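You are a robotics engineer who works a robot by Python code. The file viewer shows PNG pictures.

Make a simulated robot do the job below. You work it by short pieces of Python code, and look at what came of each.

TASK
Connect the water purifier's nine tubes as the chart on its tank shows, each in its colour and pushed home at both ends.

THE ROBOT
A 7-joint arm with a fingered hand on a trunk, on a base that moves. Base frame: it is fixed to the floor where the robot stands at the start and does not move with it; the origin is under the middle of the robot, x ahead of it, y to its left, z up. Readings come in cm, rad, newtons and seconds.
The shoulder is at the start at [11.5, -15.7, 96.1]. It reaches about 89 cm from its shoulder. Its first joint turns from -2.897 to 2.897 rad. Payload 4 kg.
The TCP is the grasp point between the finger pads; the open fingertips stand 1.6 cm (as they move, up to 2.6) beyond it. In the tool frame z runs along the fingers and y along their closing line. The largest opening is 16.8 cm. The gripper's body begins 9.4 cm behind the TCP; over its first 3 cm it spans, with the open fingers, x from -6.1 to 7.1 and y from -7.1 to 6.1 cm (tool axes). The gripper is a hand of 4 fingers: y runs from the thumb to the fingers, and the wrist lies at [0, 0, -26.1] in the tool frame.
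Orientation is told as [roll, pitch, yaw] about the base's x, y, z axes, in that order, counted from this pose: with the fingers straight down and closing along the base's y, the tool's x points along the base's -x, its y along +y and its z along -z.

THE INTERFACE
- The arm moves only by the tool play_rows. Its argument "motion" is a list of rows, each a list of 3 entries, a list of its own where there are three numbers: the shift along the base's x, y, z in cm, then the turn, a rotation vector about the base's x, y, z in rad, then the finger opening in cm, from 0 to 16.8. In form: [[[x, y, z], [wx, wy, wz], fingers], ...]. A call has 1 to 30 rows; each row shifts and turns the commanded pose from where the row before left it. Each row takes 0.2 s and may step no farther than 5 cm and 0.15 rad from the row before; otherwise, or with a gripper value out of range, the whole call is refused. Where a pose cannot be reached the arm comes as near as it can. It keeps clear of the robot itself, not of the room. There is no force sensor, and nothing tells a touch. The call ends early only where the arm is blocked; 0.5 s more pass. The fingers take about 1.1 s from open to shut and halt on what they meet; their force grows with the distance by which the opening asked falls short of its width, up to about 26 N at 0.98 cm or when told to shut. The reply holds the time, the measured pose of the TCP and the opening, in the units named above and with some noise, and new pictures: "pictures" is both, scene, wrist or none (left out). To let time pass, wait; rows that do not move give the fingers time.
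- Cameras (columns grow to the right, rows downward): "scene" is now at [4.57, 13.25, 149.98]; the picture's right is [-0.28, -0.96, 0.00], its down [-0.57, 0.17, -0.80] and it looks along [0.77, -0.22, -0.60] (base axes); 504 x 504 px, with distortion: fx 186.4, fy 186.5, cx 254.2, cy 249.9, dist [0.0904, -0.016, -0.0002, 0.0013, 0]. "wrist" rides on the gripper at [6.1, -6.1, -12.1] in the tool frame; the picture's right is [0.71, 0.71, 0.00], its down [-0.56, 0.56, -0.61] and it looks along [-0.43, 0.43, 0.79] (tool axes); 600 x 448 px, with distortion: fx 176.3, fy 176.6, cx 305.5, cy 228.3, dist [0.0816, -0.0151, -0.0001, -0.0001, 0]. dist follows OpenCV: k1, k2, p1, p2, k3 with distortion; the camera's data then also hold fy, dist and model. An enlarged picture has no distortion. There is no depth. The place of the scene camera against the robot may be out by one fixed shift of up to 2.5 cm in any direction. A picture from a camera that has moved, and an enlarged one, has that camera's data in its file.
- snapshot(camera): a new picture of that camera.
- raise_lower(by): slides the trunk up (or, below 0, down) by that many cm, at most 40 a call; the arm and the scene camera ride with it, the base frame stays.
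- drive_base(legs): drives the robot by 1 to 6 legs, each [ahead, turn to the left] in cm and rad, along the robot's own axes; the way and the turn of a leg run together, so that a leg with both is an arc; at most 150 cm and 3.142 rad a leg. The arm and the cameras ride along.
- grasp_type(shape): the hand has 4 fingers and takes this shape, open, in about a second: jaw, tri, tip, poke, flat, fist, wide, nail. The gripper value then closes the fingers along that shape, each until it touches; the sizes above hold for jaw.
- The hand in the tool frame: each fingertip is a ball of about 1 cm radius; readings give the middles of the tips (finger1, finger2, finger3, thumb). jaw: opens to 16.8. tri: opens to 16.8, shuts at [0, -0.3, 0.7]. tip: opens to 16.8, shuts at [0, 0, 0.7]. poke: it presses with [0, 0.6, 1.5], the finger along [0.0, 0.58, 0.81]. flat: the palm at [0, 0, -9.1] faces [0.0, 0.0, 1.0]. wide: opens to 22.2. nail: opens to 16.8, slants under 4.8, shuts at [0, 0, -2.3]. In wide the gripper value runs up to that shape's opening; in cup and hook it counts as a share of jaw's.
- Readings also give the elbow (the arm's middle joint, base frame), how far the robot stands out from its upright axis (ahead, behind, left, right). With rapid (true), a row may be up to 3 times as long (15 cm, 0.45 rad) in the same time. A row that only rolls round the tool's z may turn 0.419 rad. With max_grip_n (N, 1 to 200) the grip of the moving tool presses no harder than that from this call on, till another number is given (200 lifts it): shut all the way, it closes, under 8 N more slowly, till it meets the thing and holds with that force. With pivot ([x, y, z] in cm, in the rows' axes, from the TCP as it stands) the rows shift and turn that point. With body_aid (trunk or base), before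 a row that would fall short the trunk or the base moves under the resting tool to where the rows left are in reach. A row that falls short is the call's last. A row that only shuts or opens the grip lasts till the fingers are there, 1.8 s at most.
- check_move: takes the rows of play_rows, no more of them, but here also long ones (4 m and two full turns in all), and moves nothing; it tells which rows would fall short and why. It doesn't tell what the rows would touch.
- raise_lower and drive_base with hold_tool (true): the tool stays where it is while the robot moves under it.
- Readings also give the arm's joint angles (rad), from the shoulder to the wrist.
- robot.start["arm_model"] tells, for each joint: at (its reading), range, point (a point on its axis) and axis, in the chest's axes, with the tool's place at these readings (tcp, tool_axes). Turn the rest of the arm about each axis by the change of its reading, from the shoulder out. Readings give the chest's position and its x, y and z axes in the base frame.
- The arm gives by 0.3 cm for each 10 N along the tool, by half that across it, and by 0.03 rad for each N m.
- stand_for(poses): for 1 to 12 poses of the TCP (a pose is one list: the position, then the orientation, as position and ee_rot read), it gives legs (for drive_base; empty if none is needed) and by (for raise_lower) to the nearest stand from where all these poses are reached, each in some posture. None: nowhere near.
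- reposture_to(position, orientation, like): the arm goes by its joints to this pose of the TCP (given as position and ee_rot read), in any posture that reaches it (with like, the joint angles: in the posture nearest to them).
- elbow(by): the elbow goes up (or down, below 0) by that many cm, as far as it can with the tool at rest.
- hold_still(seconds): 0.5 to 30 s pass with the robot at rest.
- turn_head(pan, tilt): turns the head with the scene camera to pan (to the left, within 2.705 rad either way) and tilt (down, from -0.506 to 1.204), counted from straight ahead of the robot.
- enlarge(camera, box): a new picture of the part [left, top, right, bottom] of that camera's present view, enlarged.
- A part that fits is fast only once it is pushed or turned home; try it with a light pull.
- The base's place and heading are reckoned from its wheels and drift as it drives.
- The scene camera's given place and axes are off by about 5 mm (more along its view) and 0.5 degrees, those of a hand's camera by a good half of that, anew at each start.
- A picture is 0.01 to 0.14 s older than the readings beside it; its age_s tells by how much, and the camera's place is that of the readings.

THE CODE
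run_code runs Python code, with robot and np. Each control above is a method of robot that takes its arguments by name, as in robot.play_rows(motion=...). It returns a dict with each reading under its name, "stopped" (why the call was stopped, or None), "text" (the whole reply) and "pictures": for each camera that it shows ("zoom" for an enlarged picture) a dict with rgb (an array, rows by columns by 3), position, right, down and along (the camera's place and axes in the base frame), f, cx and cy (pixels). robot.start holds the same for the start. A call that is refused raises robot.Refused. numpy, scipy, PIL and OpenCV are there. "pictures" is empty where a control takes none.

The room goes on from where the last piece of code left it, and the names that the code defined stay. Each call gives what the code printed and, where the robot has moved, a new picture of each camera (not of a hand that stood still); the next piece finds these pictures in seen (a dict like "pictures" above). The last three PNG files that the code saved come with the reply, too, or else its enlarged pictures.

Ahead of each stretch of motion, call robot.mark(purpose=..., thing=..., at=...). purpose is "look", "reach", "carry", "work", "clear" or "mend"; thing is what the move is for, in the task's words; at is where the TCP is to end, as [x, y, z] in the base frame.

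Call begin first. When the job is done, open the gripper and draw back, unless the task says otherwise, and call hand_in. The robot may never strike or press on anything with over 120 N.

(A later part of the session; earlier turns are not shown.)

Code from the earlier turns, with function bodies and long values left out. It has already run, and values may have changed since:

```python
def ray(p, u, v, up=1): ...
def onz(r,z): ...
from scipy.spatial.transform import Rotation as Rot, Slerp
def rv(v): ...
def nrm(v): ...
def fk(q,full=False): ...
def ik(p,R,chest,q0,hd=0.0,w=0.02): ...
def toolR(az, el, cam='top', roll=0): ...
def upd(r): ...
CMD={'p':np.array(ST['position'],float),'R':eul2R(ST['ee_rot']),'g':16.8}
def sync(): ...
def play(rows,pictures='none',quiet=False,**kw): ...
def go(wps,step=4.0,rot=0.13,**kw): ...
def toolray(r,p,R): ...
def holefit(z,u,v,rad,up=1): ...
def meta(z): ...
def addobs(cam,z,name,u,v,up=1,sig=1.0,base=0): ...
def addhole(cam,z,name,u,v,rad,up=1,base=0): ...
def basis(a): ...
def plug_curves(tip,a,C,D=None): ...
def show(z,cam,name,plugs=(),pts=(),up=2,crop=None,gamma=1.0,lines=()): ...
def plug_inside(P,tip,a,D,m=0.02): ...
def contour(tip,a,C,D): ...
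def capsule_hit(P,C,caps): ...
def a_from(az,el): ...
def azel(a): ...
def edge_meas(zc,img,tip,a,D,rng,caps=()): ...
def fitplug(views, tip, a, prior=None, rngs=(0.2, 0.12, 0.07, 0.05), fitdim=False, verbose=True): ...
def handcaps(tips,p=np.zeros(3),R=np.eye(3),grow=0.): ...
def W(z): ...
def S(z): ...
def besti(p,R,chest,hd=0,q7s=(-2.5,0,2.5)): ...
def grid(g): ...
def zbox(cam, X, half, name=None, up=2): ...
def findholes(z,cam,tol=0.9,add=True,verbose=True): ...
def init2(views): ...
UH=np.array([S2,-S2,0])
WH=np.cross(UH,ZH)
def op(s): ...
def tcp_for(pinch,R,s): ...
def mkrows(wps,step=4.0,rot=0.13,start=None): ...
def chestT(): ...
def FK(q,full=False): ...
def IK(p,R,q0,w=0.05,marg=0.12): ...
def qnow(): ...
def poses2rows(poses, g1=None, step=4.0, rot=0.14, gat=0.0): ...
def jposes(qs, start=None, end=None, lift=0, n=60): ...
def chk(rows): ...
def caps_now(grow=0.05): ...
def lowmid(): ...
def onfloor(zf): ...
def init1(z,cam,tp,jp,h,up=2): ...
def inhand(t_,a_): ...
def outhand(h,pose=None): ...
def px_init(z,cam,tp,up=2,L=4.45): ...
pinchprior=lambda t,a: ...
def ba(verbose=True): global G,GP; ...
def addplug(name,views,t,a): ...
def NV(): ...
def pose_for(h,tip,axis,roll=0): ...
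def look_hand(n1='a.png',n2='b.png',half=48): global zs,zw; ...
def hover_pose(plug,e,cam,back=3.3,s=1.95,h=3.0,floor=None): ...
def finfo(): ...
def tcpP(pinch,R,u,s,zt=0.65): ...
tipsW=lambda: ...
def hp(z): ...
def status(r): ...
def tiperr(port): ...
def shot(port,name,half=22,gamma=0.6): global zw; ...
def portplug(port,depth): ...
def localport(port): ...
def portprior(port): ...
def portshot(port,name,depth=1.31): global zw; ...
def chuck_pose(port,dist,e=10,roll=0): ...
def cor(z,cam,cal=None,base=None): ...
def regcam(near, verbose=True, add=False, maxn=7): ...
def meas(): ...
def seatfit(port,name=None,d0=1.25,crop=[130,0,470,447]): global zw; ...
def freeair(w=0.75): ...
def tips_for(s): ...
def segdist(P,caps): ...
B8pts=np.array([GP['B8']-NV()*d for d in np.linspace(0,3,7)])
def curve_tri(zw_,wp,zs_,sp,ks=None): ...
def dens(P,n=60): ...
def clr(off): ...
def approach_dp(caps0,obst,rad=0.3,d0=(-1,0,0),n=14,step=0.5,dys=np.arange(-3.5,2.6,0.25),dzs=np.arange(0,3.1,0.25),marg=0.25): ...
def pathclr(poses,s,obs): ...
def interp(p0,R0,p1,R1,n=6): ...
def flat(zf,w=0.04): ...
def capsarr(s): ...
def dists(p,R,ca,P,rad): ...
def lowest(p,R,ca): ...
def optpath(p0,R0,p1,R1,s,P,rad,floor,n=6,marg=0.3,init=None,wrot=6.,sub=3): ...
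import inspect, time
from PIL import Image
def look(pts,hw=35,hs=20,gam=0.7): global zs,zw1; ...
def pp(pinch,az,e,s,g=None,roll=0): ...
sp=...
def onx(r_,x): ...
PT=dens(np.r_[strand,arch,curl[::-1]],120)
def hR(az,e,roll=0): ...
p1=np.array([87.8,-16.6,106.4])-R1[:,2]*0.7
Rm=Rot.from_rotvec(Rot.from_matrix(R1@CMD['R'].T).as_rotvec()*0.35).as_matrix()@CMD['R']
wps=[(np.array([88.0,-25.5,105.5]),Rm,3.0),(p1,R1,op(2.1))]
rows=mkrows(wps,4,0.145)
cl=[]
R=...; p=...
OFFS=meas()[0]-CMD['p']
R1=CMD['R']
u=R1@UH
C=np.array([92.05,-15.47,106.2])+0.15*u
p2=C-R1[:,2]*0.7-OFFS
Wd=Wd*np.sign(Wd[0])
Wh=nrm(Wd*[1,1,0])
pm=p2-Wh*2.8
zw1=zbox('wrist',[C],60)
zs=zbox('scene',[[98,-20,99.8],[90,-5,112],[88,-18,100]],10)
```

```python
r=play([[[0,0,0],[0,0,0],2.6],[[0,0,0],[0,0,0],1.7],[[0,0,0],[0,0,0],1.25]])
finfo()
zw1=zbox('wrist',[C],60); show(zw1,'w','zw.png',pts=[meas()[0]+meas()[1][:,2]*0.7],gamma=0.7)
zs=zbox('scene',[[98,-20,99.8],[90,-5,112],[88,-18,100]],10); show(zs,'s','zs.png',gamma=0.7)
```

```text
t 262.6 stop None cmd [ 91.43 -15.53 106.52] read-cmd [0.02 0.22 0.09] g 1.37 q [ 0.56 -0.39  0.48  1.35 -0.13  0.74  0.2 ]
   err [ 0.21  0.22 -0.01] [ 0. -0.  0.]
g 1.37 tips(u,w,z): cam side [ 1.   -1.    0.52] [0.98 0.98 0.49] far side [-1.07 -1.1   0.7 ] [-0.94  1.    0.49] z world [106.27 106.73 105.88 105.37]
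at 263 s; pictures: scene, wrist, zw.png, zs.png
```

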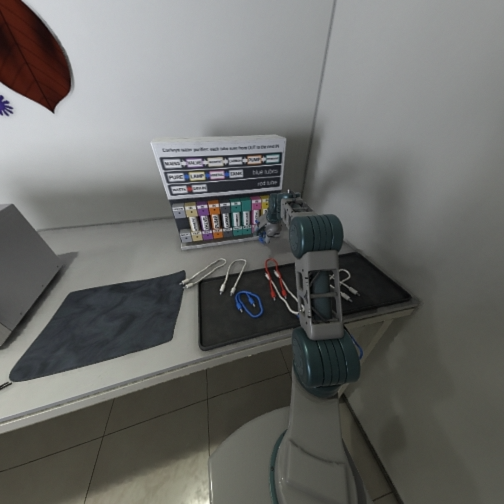

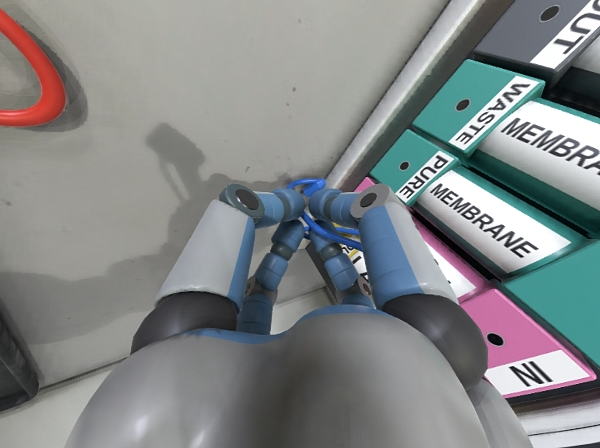

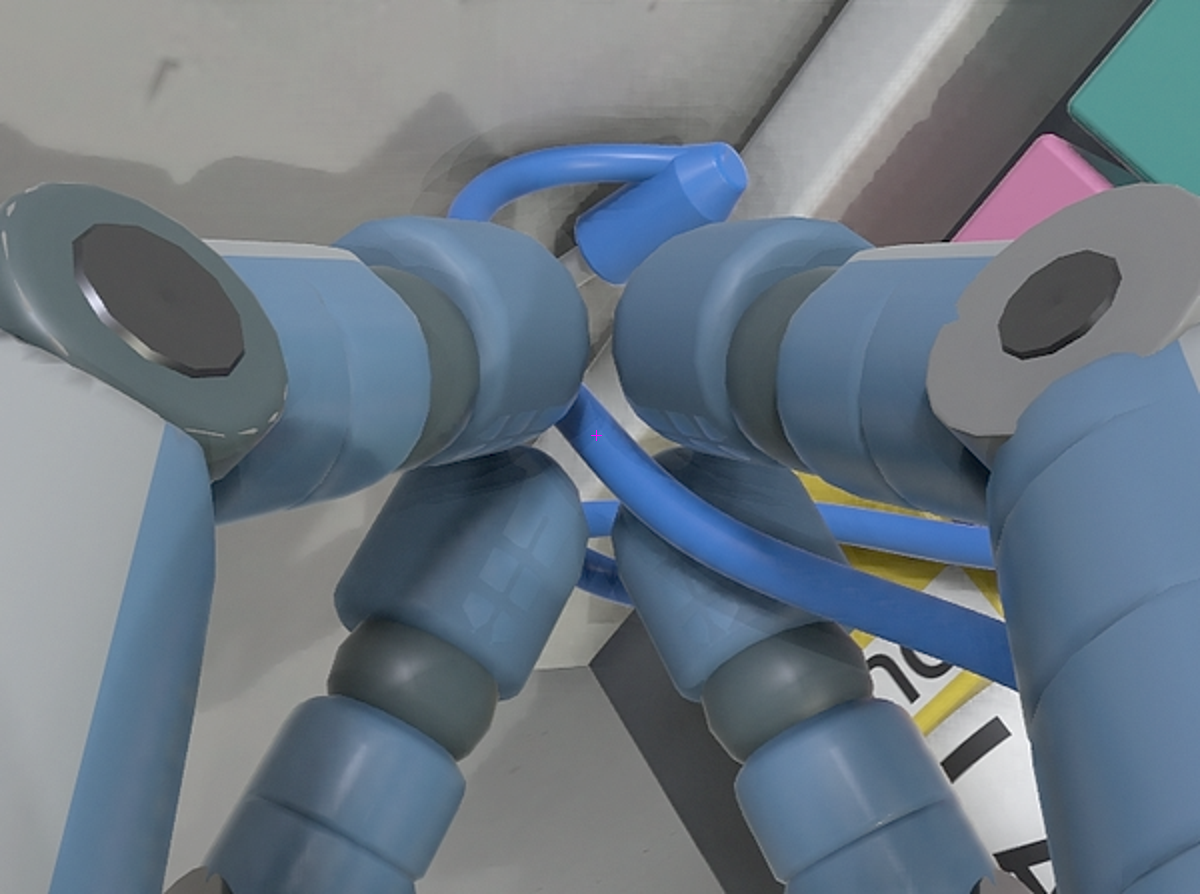

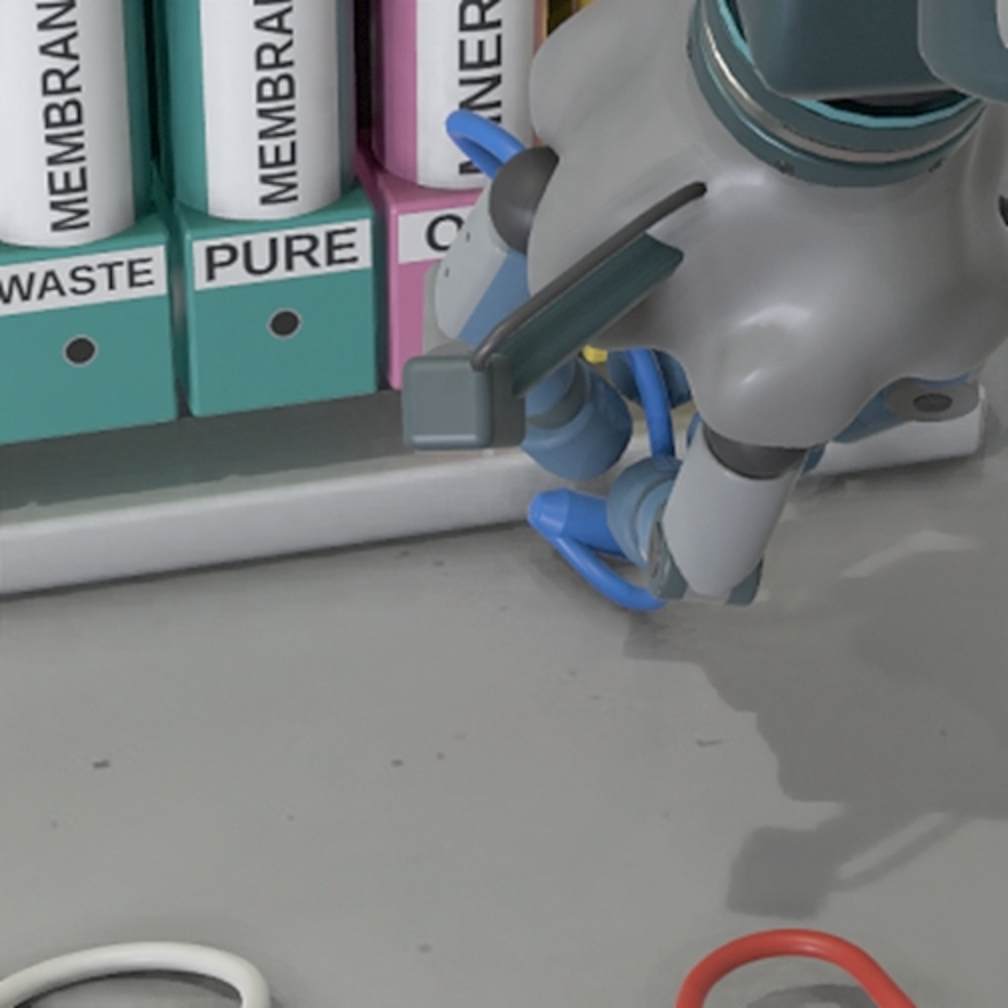

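```python
def ringp(C,R): return np.array(C,float)-R[:,2]*0.6-OFFS
path=[((88,-17,107.5),66,-112),((83,-19.5,108),82,-102),((78,-20.5,108),98,-94),((73,-21,108),112,-90)]
wps=[(ringp(C_,hR(0,e_,ro)),hR(0,e_,ro),0.95) for C_,e_,ro in path]
rows=mkrows(wps,2.5,0.13)
for r_ in rows: r_[2]=0.95
chk(rows)
qq=qnow()
for w in wps: qq,er=IK(w[0],w[1],qq); print(qq,er)
```

```text
10 rows: would fall short: row 6 (row 6: the arm can't take that pose from this posture; short by 0.7 cm and 0.052 rad; no clear posture reaches the last pose from here; it does with the base 10.0 cm ahead and 0.0 to the left; it does with
[ 0.55 -0.33  0.47  1.25 -0.17  1.    0.34] 0.0
[ 0.48 -0.15  0.61  0.94 -0.39  1.45  0.63] 0.0
[ 0.35 -0.    0.75  0.7  -0.19  1.82  0.56] 0.0
[ 0.35  0.02  0.76  0.74 -0.32  1.99  0.73] 0.75
at 263 s; pictures: scene, wrist
```

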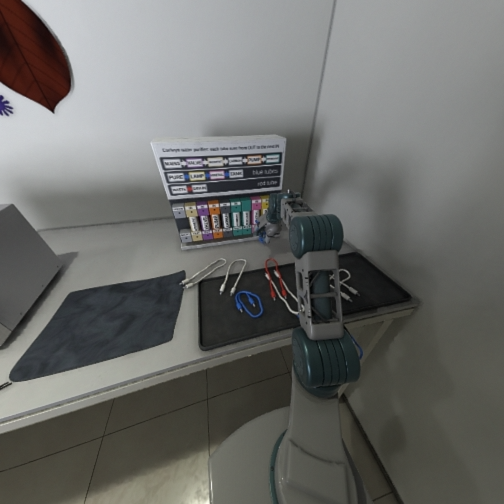

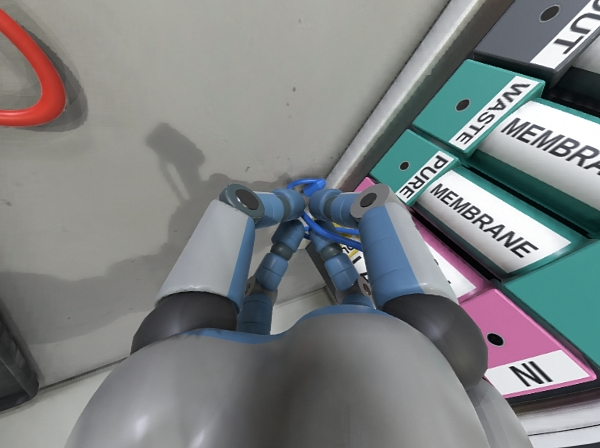

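```python
path=[((88,-17,107),63,-113),((83,-18.5,106.5),75,-104),((78,-19,106),88,-96),((73,-19,105.5),100,-90),((68,-19,105.5),109,-90),((63,-19,105.5),114,-90)]
wps=[(ringp(C_,hR(0,e_,ro)),hR(0,e_,ro),0.95) for C_,e_,ro in path]
rows=mkrows(wps,2.6,0.14)
for r_ in rows: r_[2]=0.95
r=chk(rows)
qq=qnow()
for w in wps: qq,er=IK(w[0],w[1],qq); print(qq,er)
```

```text
12 rows: every row is in reach
[ 0.58 -0.36  0.42  1.36 -0.16  0.89  0.31] 0.0
[ 0.57 -0.31  0.44  1.28 -0.17  1.16  0.44] 0.0
[ 0.53 -0.28  0.48  1.21 -0.06  1.42  0.48] 0.0
[ 0.5  -0.31  0.49  1.23  0.49  1.56  0.1 ] 0.87
[ 0.79 -0.56  0.57  1.14 -0.38  1.77  0.94] 0.0
[ 0.8  -0.54  0.47  1.33 -0.54  1.78  1.07] 0.0
at 263 s; pictures: scene, wrist
```

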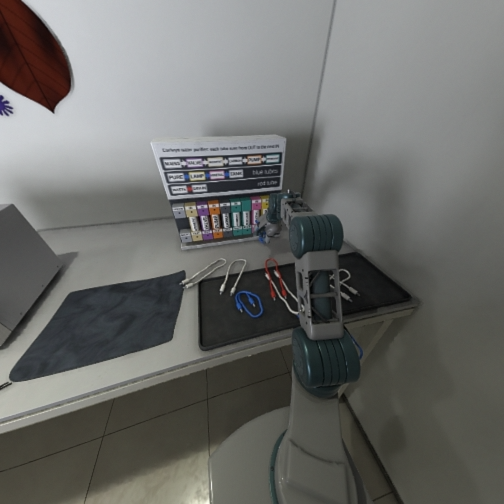

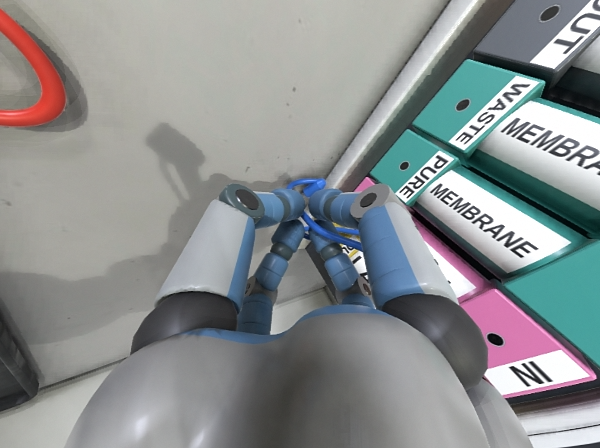

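```python
path1=path[:3]+[((75.5,-19,105.7),94,-93)]
wps=[(ringp(C_,hR(0,e_,ro)),hR(0,e_,ro),0.95) for C_,e_,ro in path1]
rows=mkrows(wps,2.6,0.14)
for r_ in rows: r_[2]=0.95
robot.mark(purpose='mend',thing='blue tube: run the fingers along it to its second plug',at=[float(x) for x in wps[-1][0]])
r=play(rows)
finfo()
def ringC(): p,R=meas(); return p+R[:,2]*0.6
zw1=zbox('wrist',[ringC()],90); show(zw1,'w','zw.png',gamma=0.7)
zs=zbox('scene',[[98,-18,106],ringC(),[74,-19,99]],18); show(zs,'s','zs.png',gamma=0.7)
```

```text
t 264.8 stop None cmd [ 75.37 -19.19 106.07] read-cmd [0.22 0.07 0.1 ] g 1.19 q [ 0.51 -0.29  0.48  1.21  0.16  1.51  0.35]
   err [0.1  0.13 0.08] [ 0. -0. -0.]
g 1.19 tips(u,w,z): cam side [ 0.88 -0.88  0.5 ] [0.85 0.85 0.54] far side [-0.86 -0.81  0.52] [-0.85  0.88  0.53] z world [105.61 105.58 105.68 105.68]
at 265 s; pictures: scene, wrist, zw.png, zs.png
```

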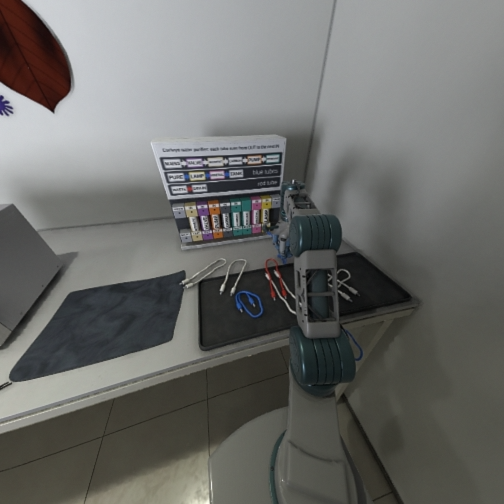

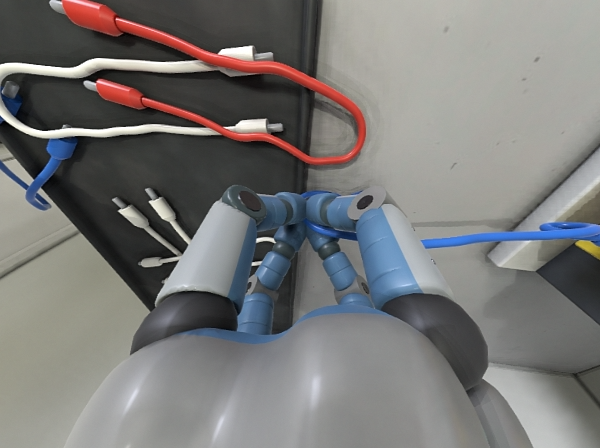

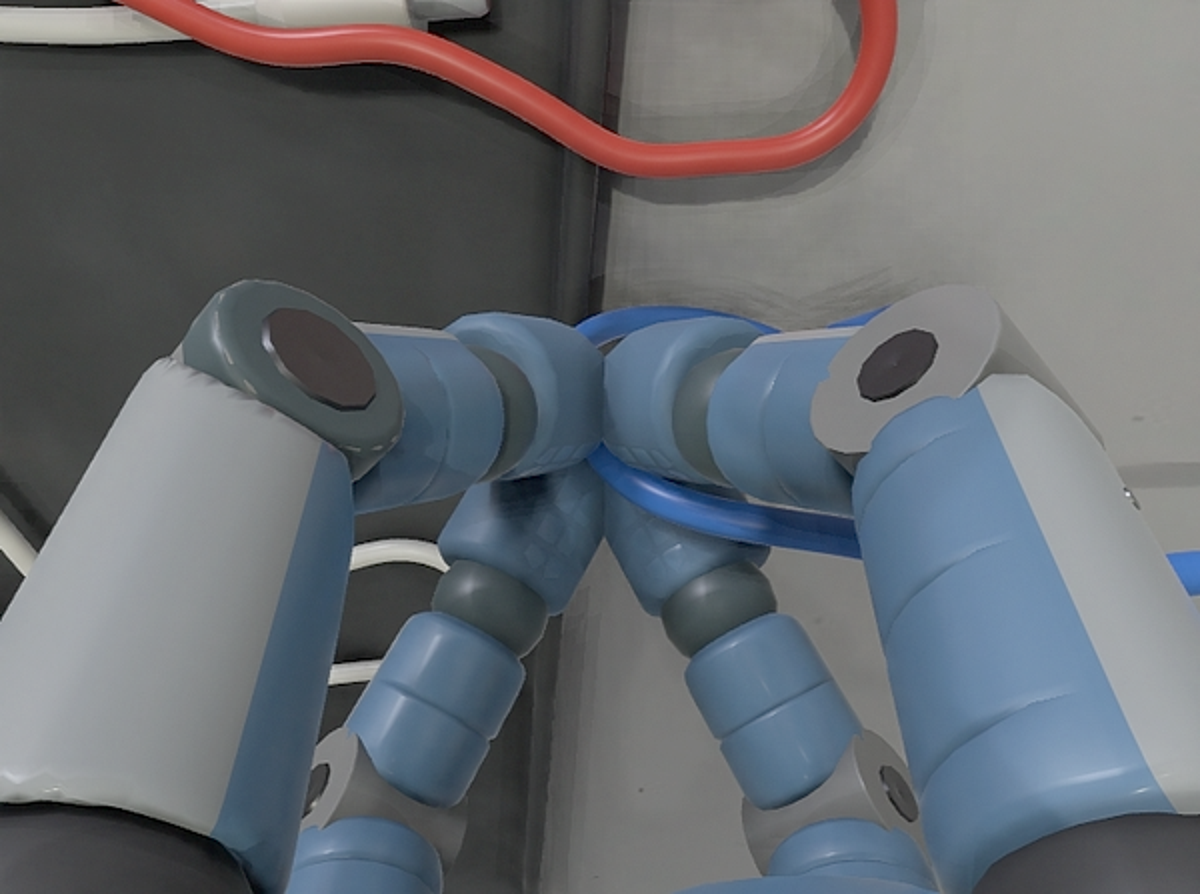

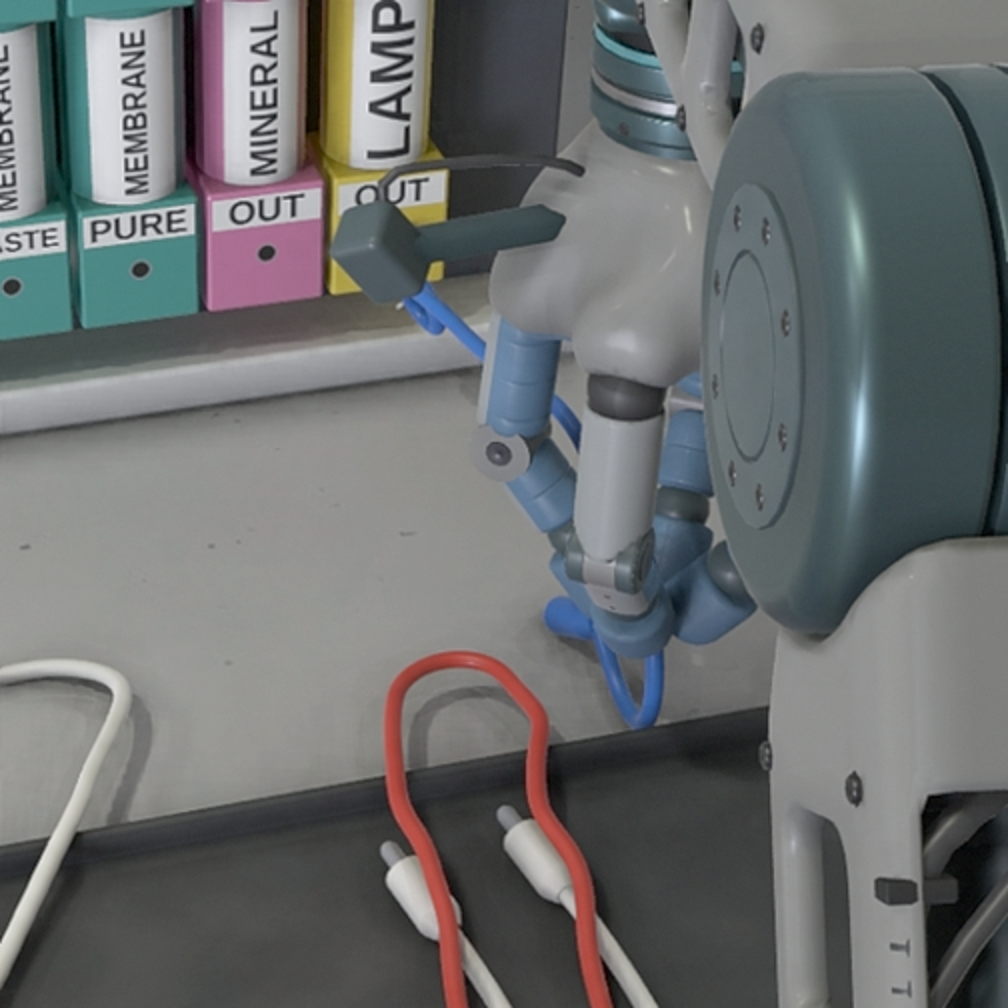

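```python
def side(ims,name,h=600):
    ims=[i.resize((int(i.width*h/i.height),h),Image.BICUBIC) for i in ims]; o=Image.new('RGB',(sum(i.width for i in ims),h)); x=0
    for i in ims: o.paste(i,(x,0)); x+=i.width
    o.save(name)
def zim(cam,pts,half,gam=0.7):
    z=zbox(cam,pts,half); return Image.fromarray((255*(z['rgb']/255.)**gam).astype(np.uint8))
a0=zim('wrist',[[96,-18.3,106],[88,-18,106]],25)
def ringgo(lst,g=None,step=2.0):
    wps=[(ringp(C_,hR(0,e_,ro)),hR(0,e_,ro),g) for C_,e_,ro in lst]; return go(wps,step,0.12)
r=ringgo([((71.5,-19,105.5),103,-90)])
a1=zim('wrist',[[96,-18.3,106],[88,-18,106]],25); side([a0,a1],'c.png',450)
finfo()
zw1=zbox('wrist',[ringC()],90); show(zw1,'w','zw.png',gamma=0.7)
zs=zbox('scene',[[98,-18,106],ringC(),[70,-19,99]],18); show(zs,'s','zs.png',gamma=0.7)
```

```text
t 265.8 stop None cmd [ 71.46 -19.19 105.86] read-cmd [3.49 0.03 0.34] g 1.19 q [ 0.45 -0.26  0.51  1.18  0.5   1.54  0.04]
   err [3.56 0.22 0.29] [ 0.01 -0.14  0.05]
g 1.19 tips(u,w,z): cam side [ 0.88 -0.88  0.5 ] [0.85 0.85 0.54] far side [-0.86 -0.81  0.52] [-0.85  0.88  0.53] z world [105.31 105.28 105.42 105.42]
at 266 s; pictures: scene, wrist, c.png, zw.png, zs.png
```

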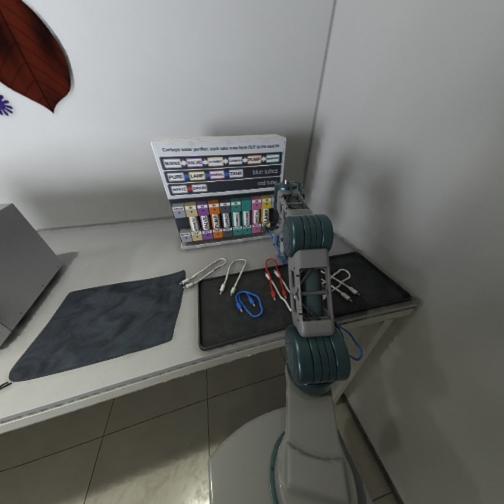

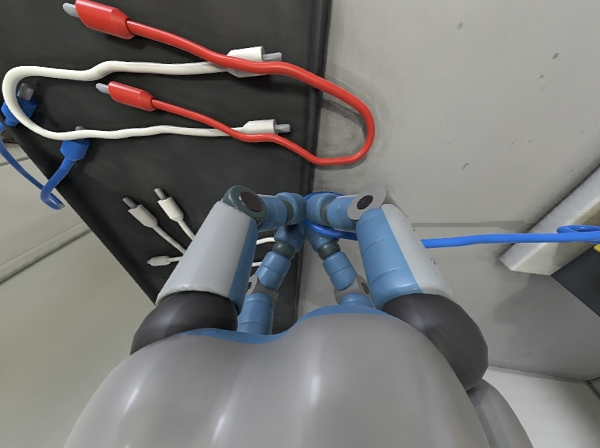

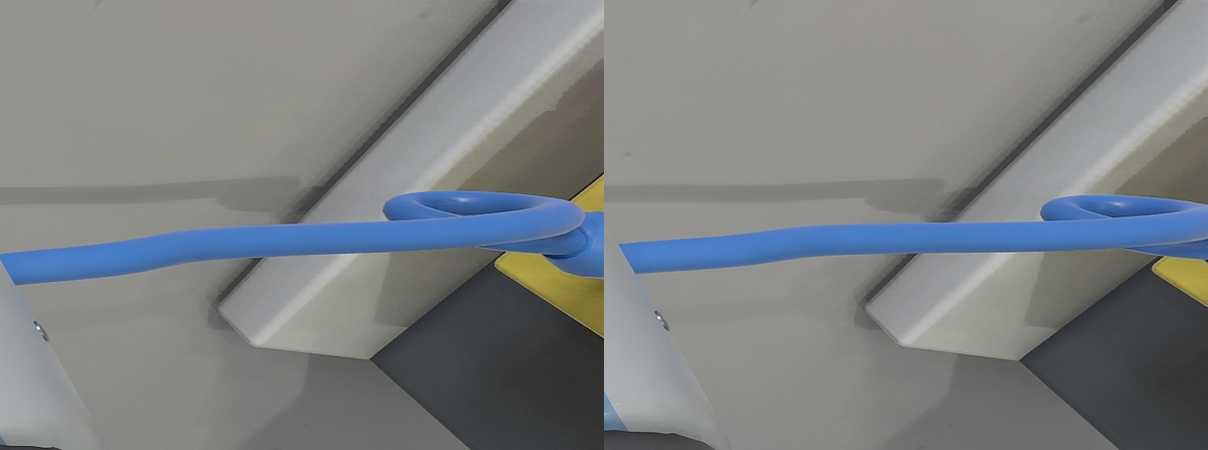

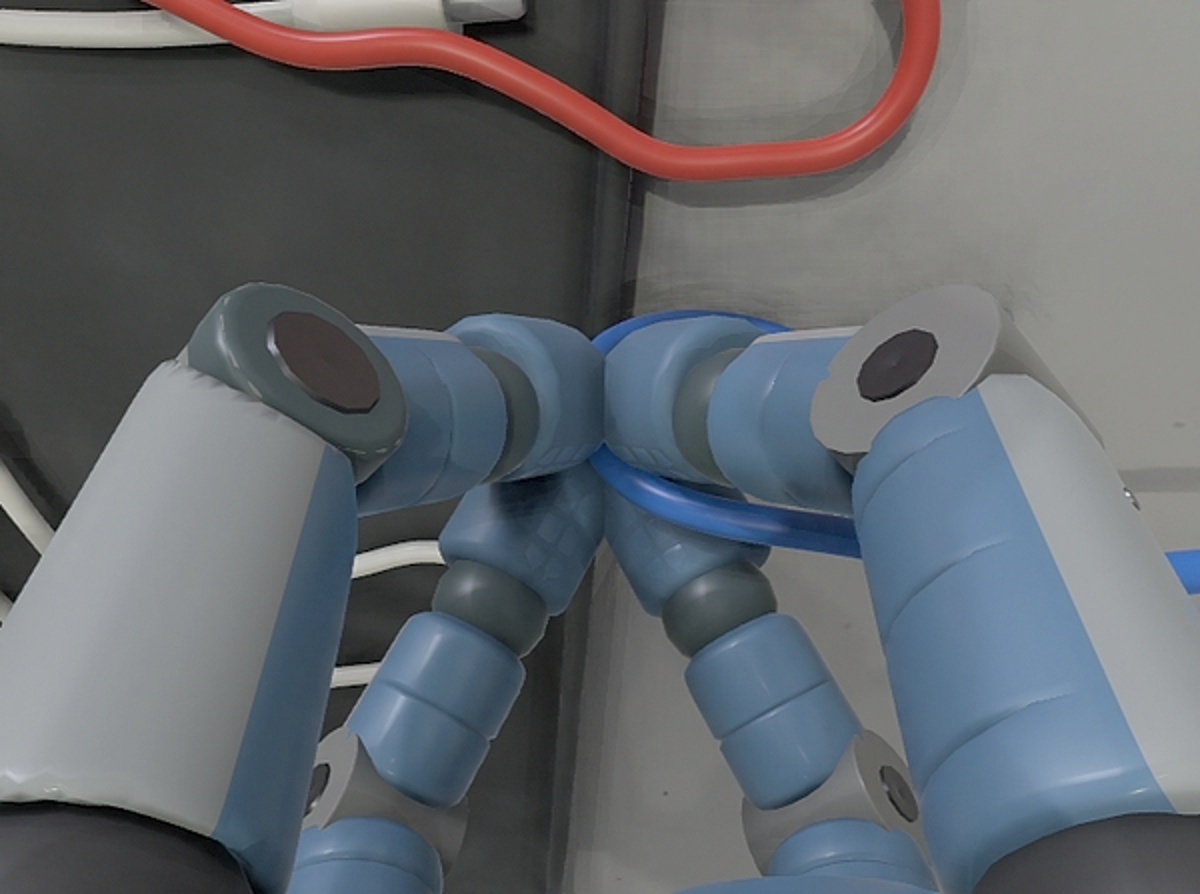

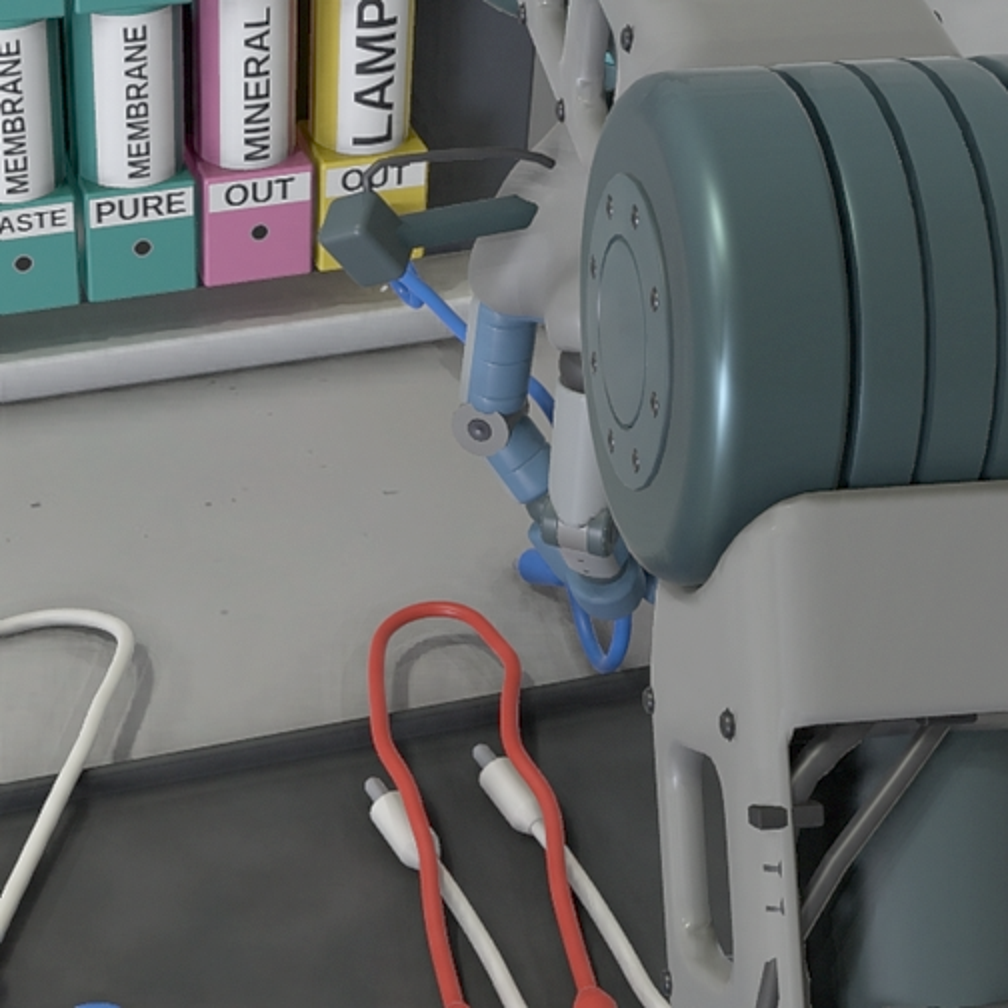

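```python
print(r['text'][:600]); sync(); CMD['p']=CMD['p']-[0.1,0.13,0.08]; OFFS=np.array([0.1,0.13,0.08])
def leanR(tilt,taz,camaz):
    # hand pointing down, tilted by tilt toward azimuth taz; camera toward camaz
    R=toolR(camaz,90); d=a_from(np.radians(taz),0); return rv(np.cross([0,0,-1.],d)*np.radians(tilt))@R
z_=CMD['R'][:,2]; print('now tilt',np.degrees(np.arccos(-z_[2])),np.degrees(np.arctan2(z_[1],z_[0])),'cam',np.degrees(np.arctan2(*(CMD['R']@UH)[1::-1])))
for taz in (180,170,160,150):
    wps=[(ringp(C_,leanR(t_,taz,90)),leanR(t_,taz,90),1.3) for C_,t_ in [((71.5,-19,105.5),14),((67,-19,105.5),21),((62,-19,105.5),26)]]
    print(taz); chk(mkrows(wps,2.5,0.14))
    qq=qnow()
    for w in wps: qq,er=IK(w[0],w[1],qq); print('   ',qq,er)
```

```text
t: 265.8
position: [74.95, -19.16, 106.2]
ee_rot: [-0.068, -0.056, -2.302]
gripper_width: 1.19
shape: jaw
fingertips: [[1.25, 0.0, 0.5], [-0.03, 1.18, 0.52], [-1.22, -0.02, 0.53], [0.0, -1.2, 0.54]]
joint angles: [0.45, -0.264, 0.506, 1.176, 0.499, 1.541, 0.044]
elbow: [50.23, -10.12, 131.6]
out of reach, approached as far as the arm can: row 1 (row 1: the arm can't take that pose from this posture; short by 1.3 cm and 0.052 rad)
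joints allow a turn about the tool's z of: [3.142, -3.142]
trunk travel left (down, up): [-59.0, 0.0]
robot x, y, heading: [13.73, -0.3, -0.005]
stands out: [68.9, 25
now tilt 5.075104304992143 178.7088801715449 cam 92.4366367516022
180
6 rows: would fall short: row 1, 2, 3, 4 (row 1: the arm can't take that pose from this posture; short by 1.6 cm and 0.07 rad; another posture of the arm reaches the last pose; with body_aid the robot looks for a place from which the rows
    [ 0.79 -0.59  0.62  1.02 -0.28  1.75  0.87] 0.0
    [ 0.7  -0.44  0.53  1.2  -0.46  1.78  0.99] 0.0
    [ 0.73 -0.45  0.44  1.38 -0.59  1.8   1.1 ] 0.0
170
6 rows: would fall short: row 1, 2, 3 (row 1: the arm can't take that pose from this posture; short by 1.4 cm and 0.07 rad; another posture of the arm reaches the last pose; with body_aid the robot looks for a place from which the rows ar
    [ 0.71 -0.5   0.58  1.09 -0.07  1.72  0.64] 0.0
    [ 0.65 -0.38  0.5   1.25 -0.18  1.76  0.7 ] 0.0
    [ 0.69 -0.38  0.4   1.43 -0.3   1.77  0.78] 0.0
160
6 rows: every row is in reach
    [ 0.56 -0.32  0.53  1.16  0.21  1.69  0.33] 0.0
    [ 0.56 -0.28  0.48  1.28  0.12  1.75  0.37] 0.0
    [ 0.59 -0.26  0.37  1.47  0.04  1.75  0.41] 0.0
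150
6 rows: every row is in reach
    [ 0.47 -0.22  0.54  1.15  0.51  1.7   0.02] 0.0
    [ 0.46 -0.15  0.48  1.28  0.41  1.76  0.05] 0.0
    [ 0.46 -0.08  0.37  1.47  0.35  1.76  0.05] 0.0
at 266 s; pictures: scene, wrist
```

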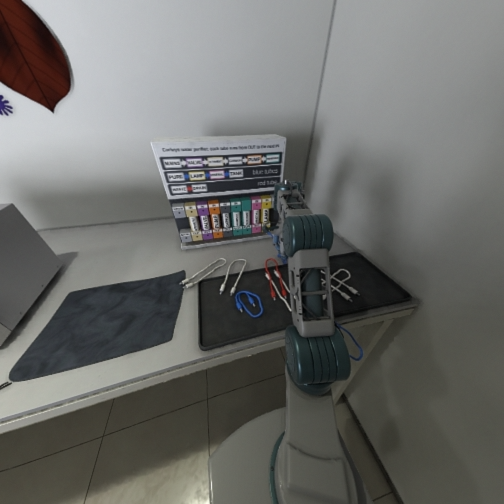

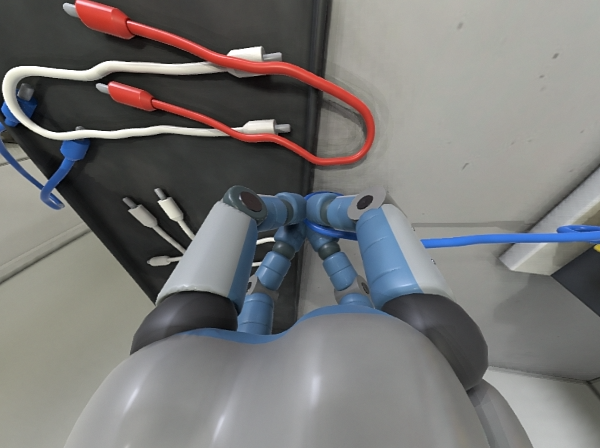

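```python
def ringgo(C_,tilt,g=None,step=2.0,taz=158,camaz=90):
    R=leanR(tilt,taz,camaz); rows=mkrows([(ringp(C_,R),R,g)],step,0.14)
    if g is not None:
        for r_ in rows: r_[2]=g
    r=play(rows); 
    if 'out of reach' in r['text']: print('SHORT'); sync()
    return r
r=play([[[0,0,0],[0,0,0],1.3]],quiet=True); finfo()
r=ringgo((71.5,-19,105.7),15)
a1=zim('wrist',[[96,-18.3,106],[88,-18,106]],25); side([a0,a1],'c.png',450)
finfo()
zw1=zbox('wrist',[ringC()],90); show(zw1,'w','zw.png',gamma=0.7)
zs=zbox('scene',[[98,-18,106],ringC(),[70,-19,99]],18); show(zs,'s','zs.png',gamma=0.7)
```

```text
g 1.39 tips(u,w,z): cam side [ 1.12 -1.2   0.67] [1.14 1.14 0.61] far side [-1.09 -1.06  0.57] [-1.04  1.04  0.59] z world [105.24 105.34 105.52 105.52]
t 268.8 stop None cmd [ 71.54 -19.19 106.2 ] read-cmd [ 0.11 -0.05  0.19] g 1.39 q [ 0.66 -0.46  0.59  1.06  0.24  1.75  0.33]
   err [0.05 0.08 0.08] [-0.  0.  0.]
g 1.39 tips(u,w,z): cam side [ 1.12 -1.2   0.67] [1.14 1.14 0.61] far side [-1.12 -1.12  0.66] [-1.19  1.1   0.62] z world [105.46 105.27 105.84 106.08]
at 269 s; pictures: scene, wrist, c.png, zw.png, zs.png
```

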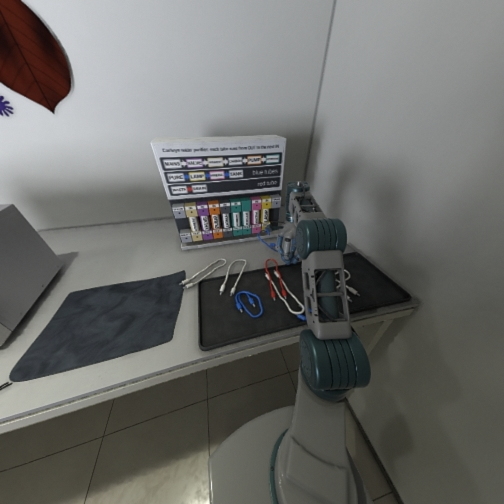

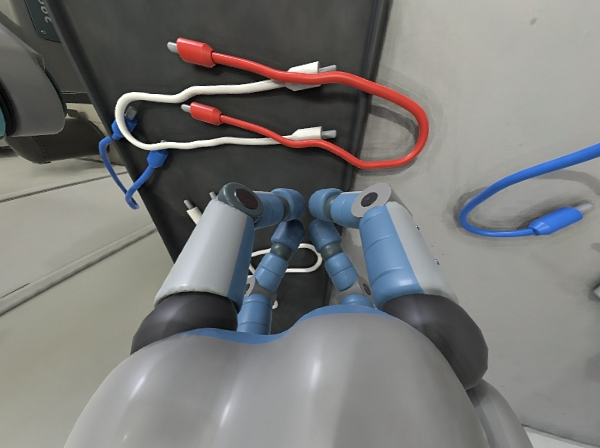

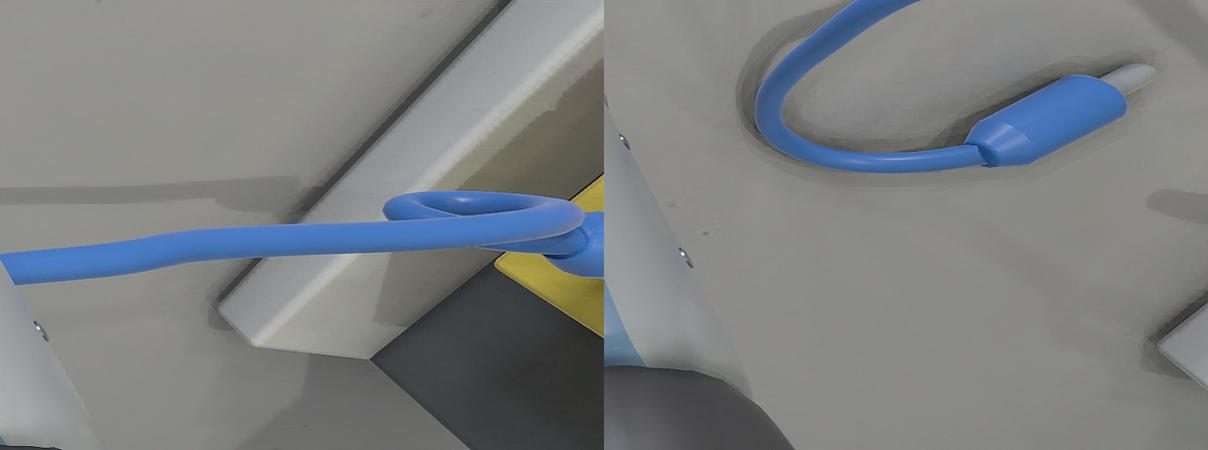

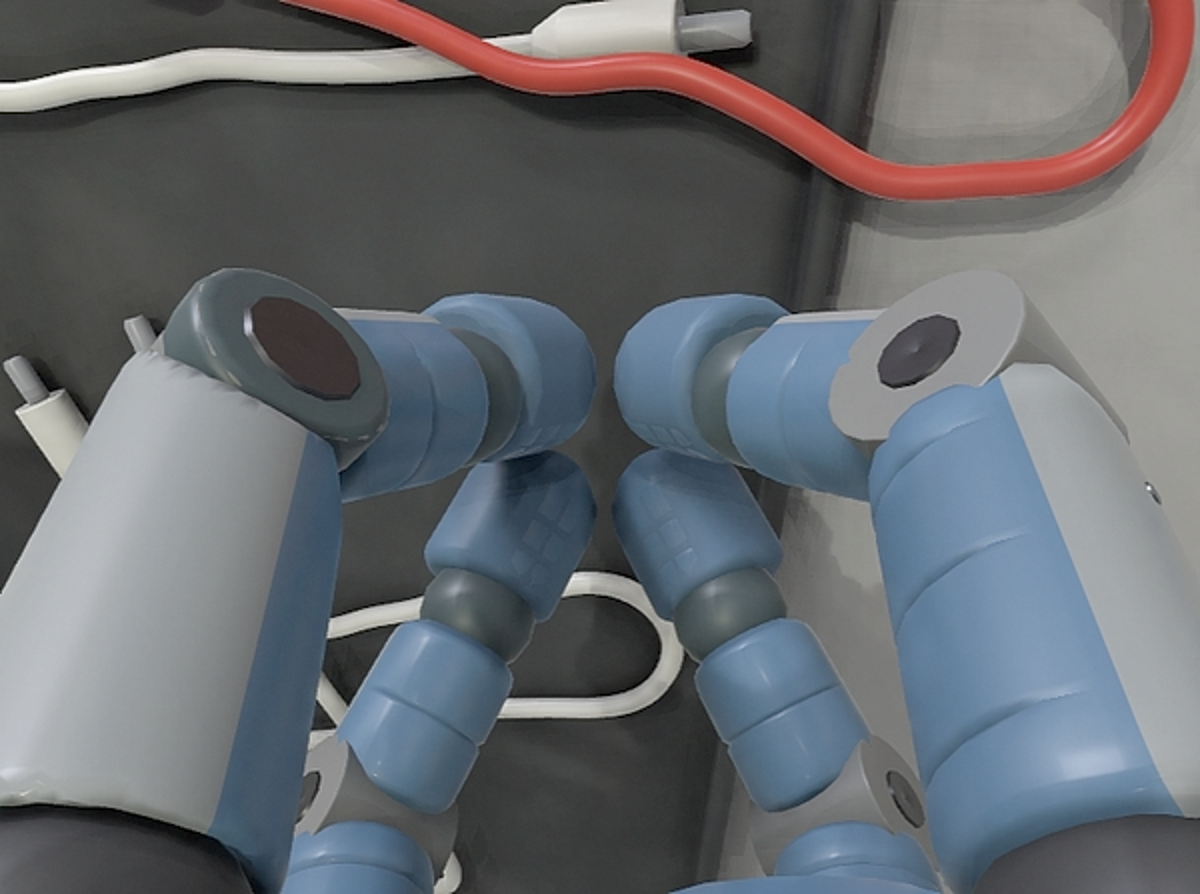

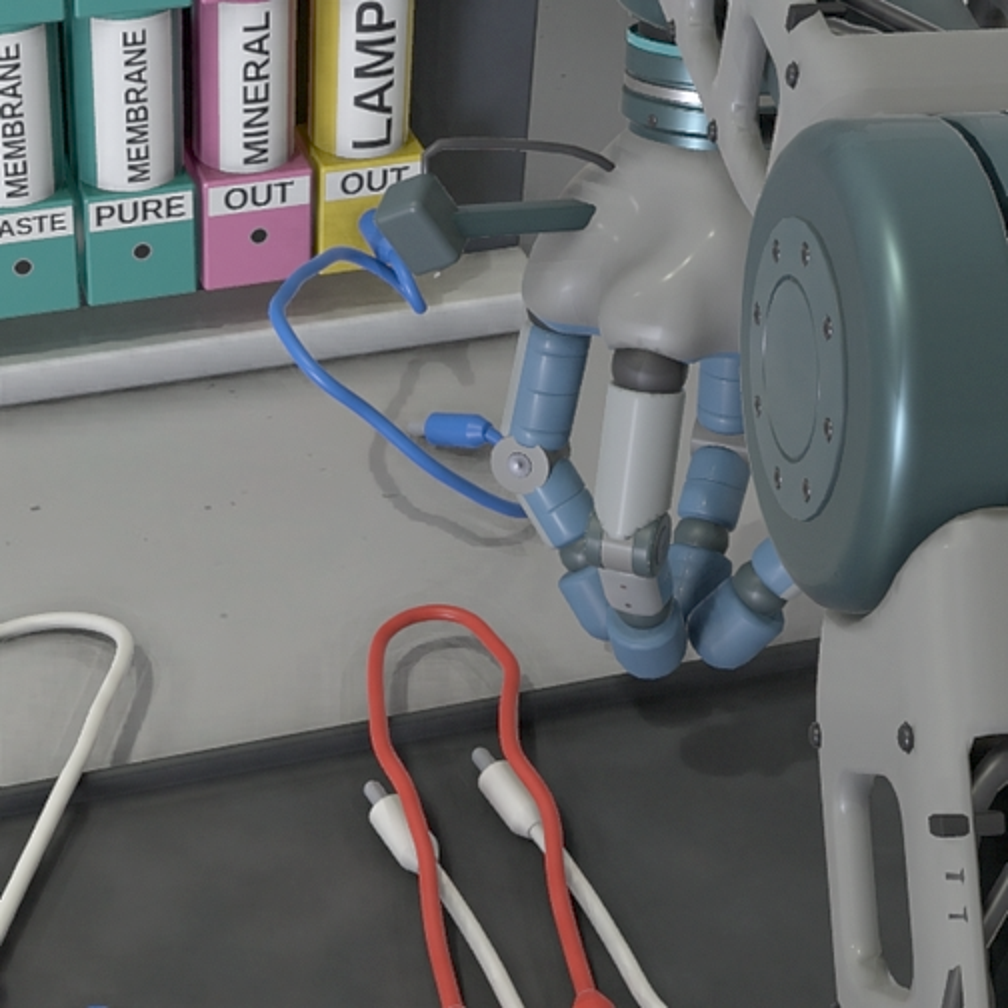

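```python
zw1=zbox('wrist',[[94,-20,99.8],[85,-22,99.8],[92,-14,106]],25); show(zw1,'w','zw.png',gamma=0.7)
zs=zbox('scene',[[98,-18,106],[86,-22,99],[90,-12,104]],8); show(zs,'s','zs.png',gamma=0.7)
time.sleep(1.5)
z2=zbox('wrist',[[94,-20,99.8],[85,-22,99.8],[92,-14,106]],25)
d=np.abs(z2['rgb'].astype(int)-zw1['rgb']).max(2); print((d>40).sum())
```

```text
0
at 269 s; pictures: zw.png, zs.png
```

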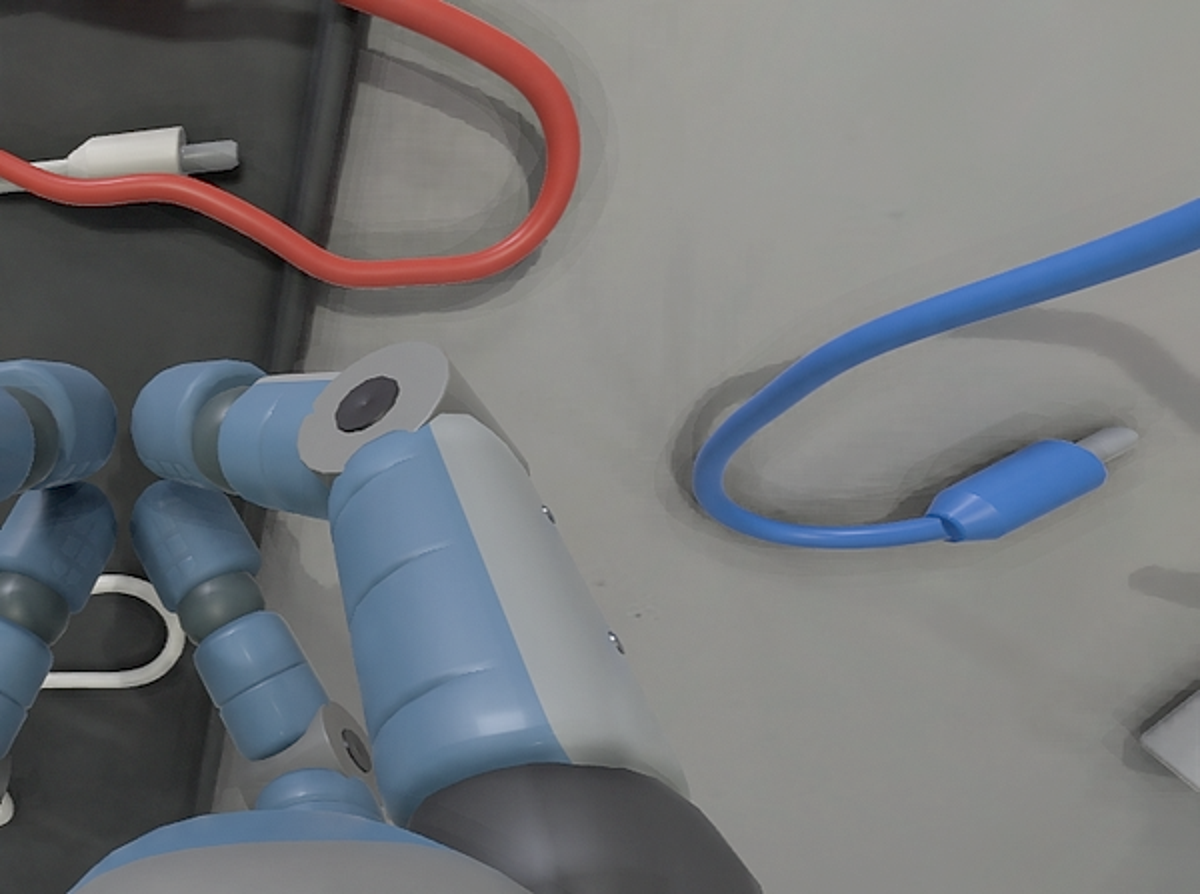

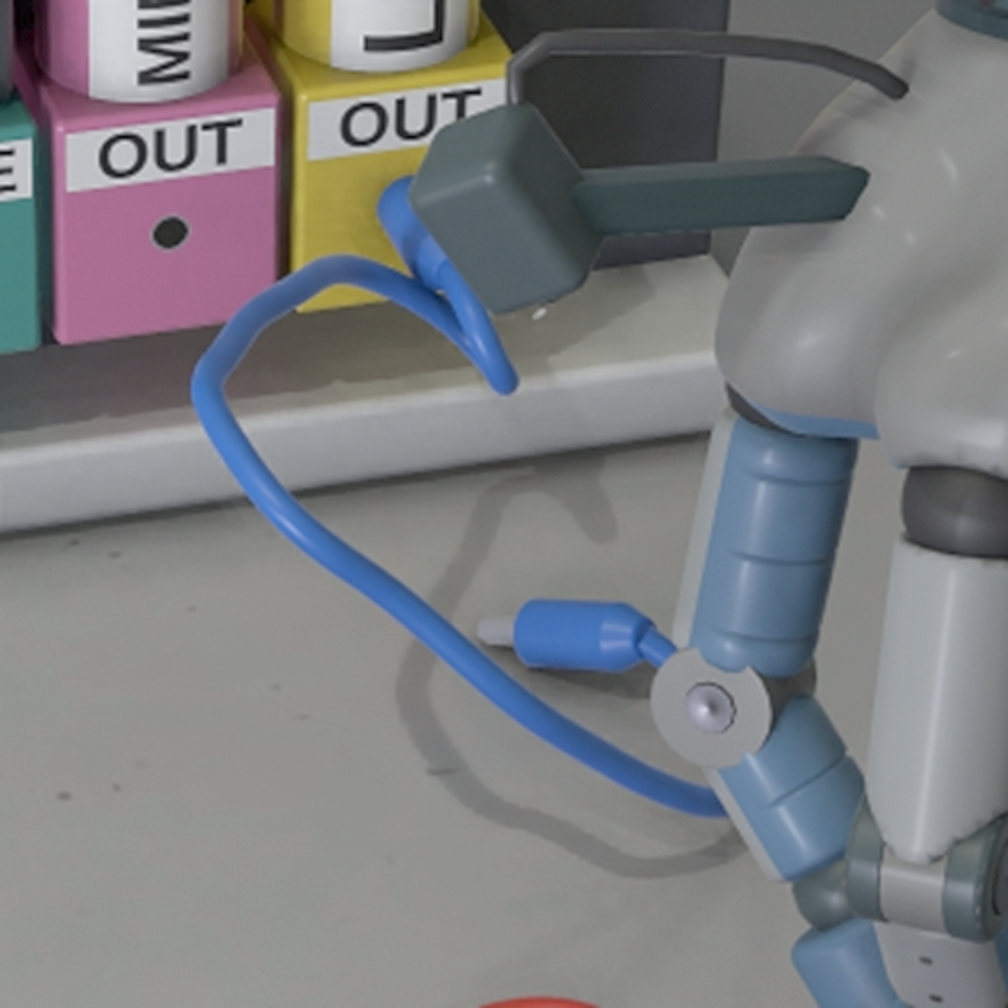

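```python
t,a=init2([(zw1,'w',(1132,437),(940,526)),(zs,'s',(480,633),(645,640))])
t,a=fitplug([(zw1,'w',caps_now(0.1)),(zs,'s',caps_now(0.1))],t,a)
J=t-a*4.11; print('J',J)
sp=[(345,265),(290,288),(235,335),(208,385),(228,440),(275,503),(325,550),(390,592),(450,645),(520,707),(600,757),(670,792),(720,802)]
curve_tri(zw1,[(1195,225),(1100,262),(1000,298),(900,328),(820,365),(760,405),(720,450),(708,485)],zs,sp)
print([onz(ray(W(zw1),*p_,2),z_).round(2).tolist() for p_,z_ in [((900,533),100.4),((840,537),100.0),((780,532),99.6),((730,515),99.45),((708,485),99.45)]])
show(zw1,'w','zw.png',[(t,a)],gamma=0.7); show(zs,'s','zs.png',[(t,a)],gamma=0.7)
```

```text
init (array([ 94.22, -18.52,  98.43]), [0.11, 0.11]) (array([ 90.42, -20.53, 100.33]), [0.11, 0.11]) 4.7
fit tip [ 93.49 -18.2   99.03] az,el [ 33.6 -21.6] n [74, 53] med 0.5 sd [0.03 0.02 0.03] [0.62 0.43] {}
J [ 90.31 -20.31 100.55]
(1195, 225) [(78, [85.06, -12.94, 106.76])]
(1100, 262) [(85, [84.81, -13.49, 106.29])]
(1000, 298) [(93, [84.57, -14.12, 105.61])]
(900, 328) [(104, [84.2, -14.88, 104.75])]
(820, 365) [(115, [84.03, -15.85, 103.79])]
(760, 405) [(126, [84.08, -17.03, 102.75])]
(720, 450) [(139, [84.78, -18.76, 101.08])]
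(708, 485) [(149, [85.68, -20.33, 99.78])]
[[89.71, -20.7, 100.4], [88.93, -21.22, 100.0], [87.92, -21.5, 99.6], [86.72, -21.25, 99.45], [85.88, -20.46, 99.45]]
at 269 s; pictures: zw.png, zs.png
```

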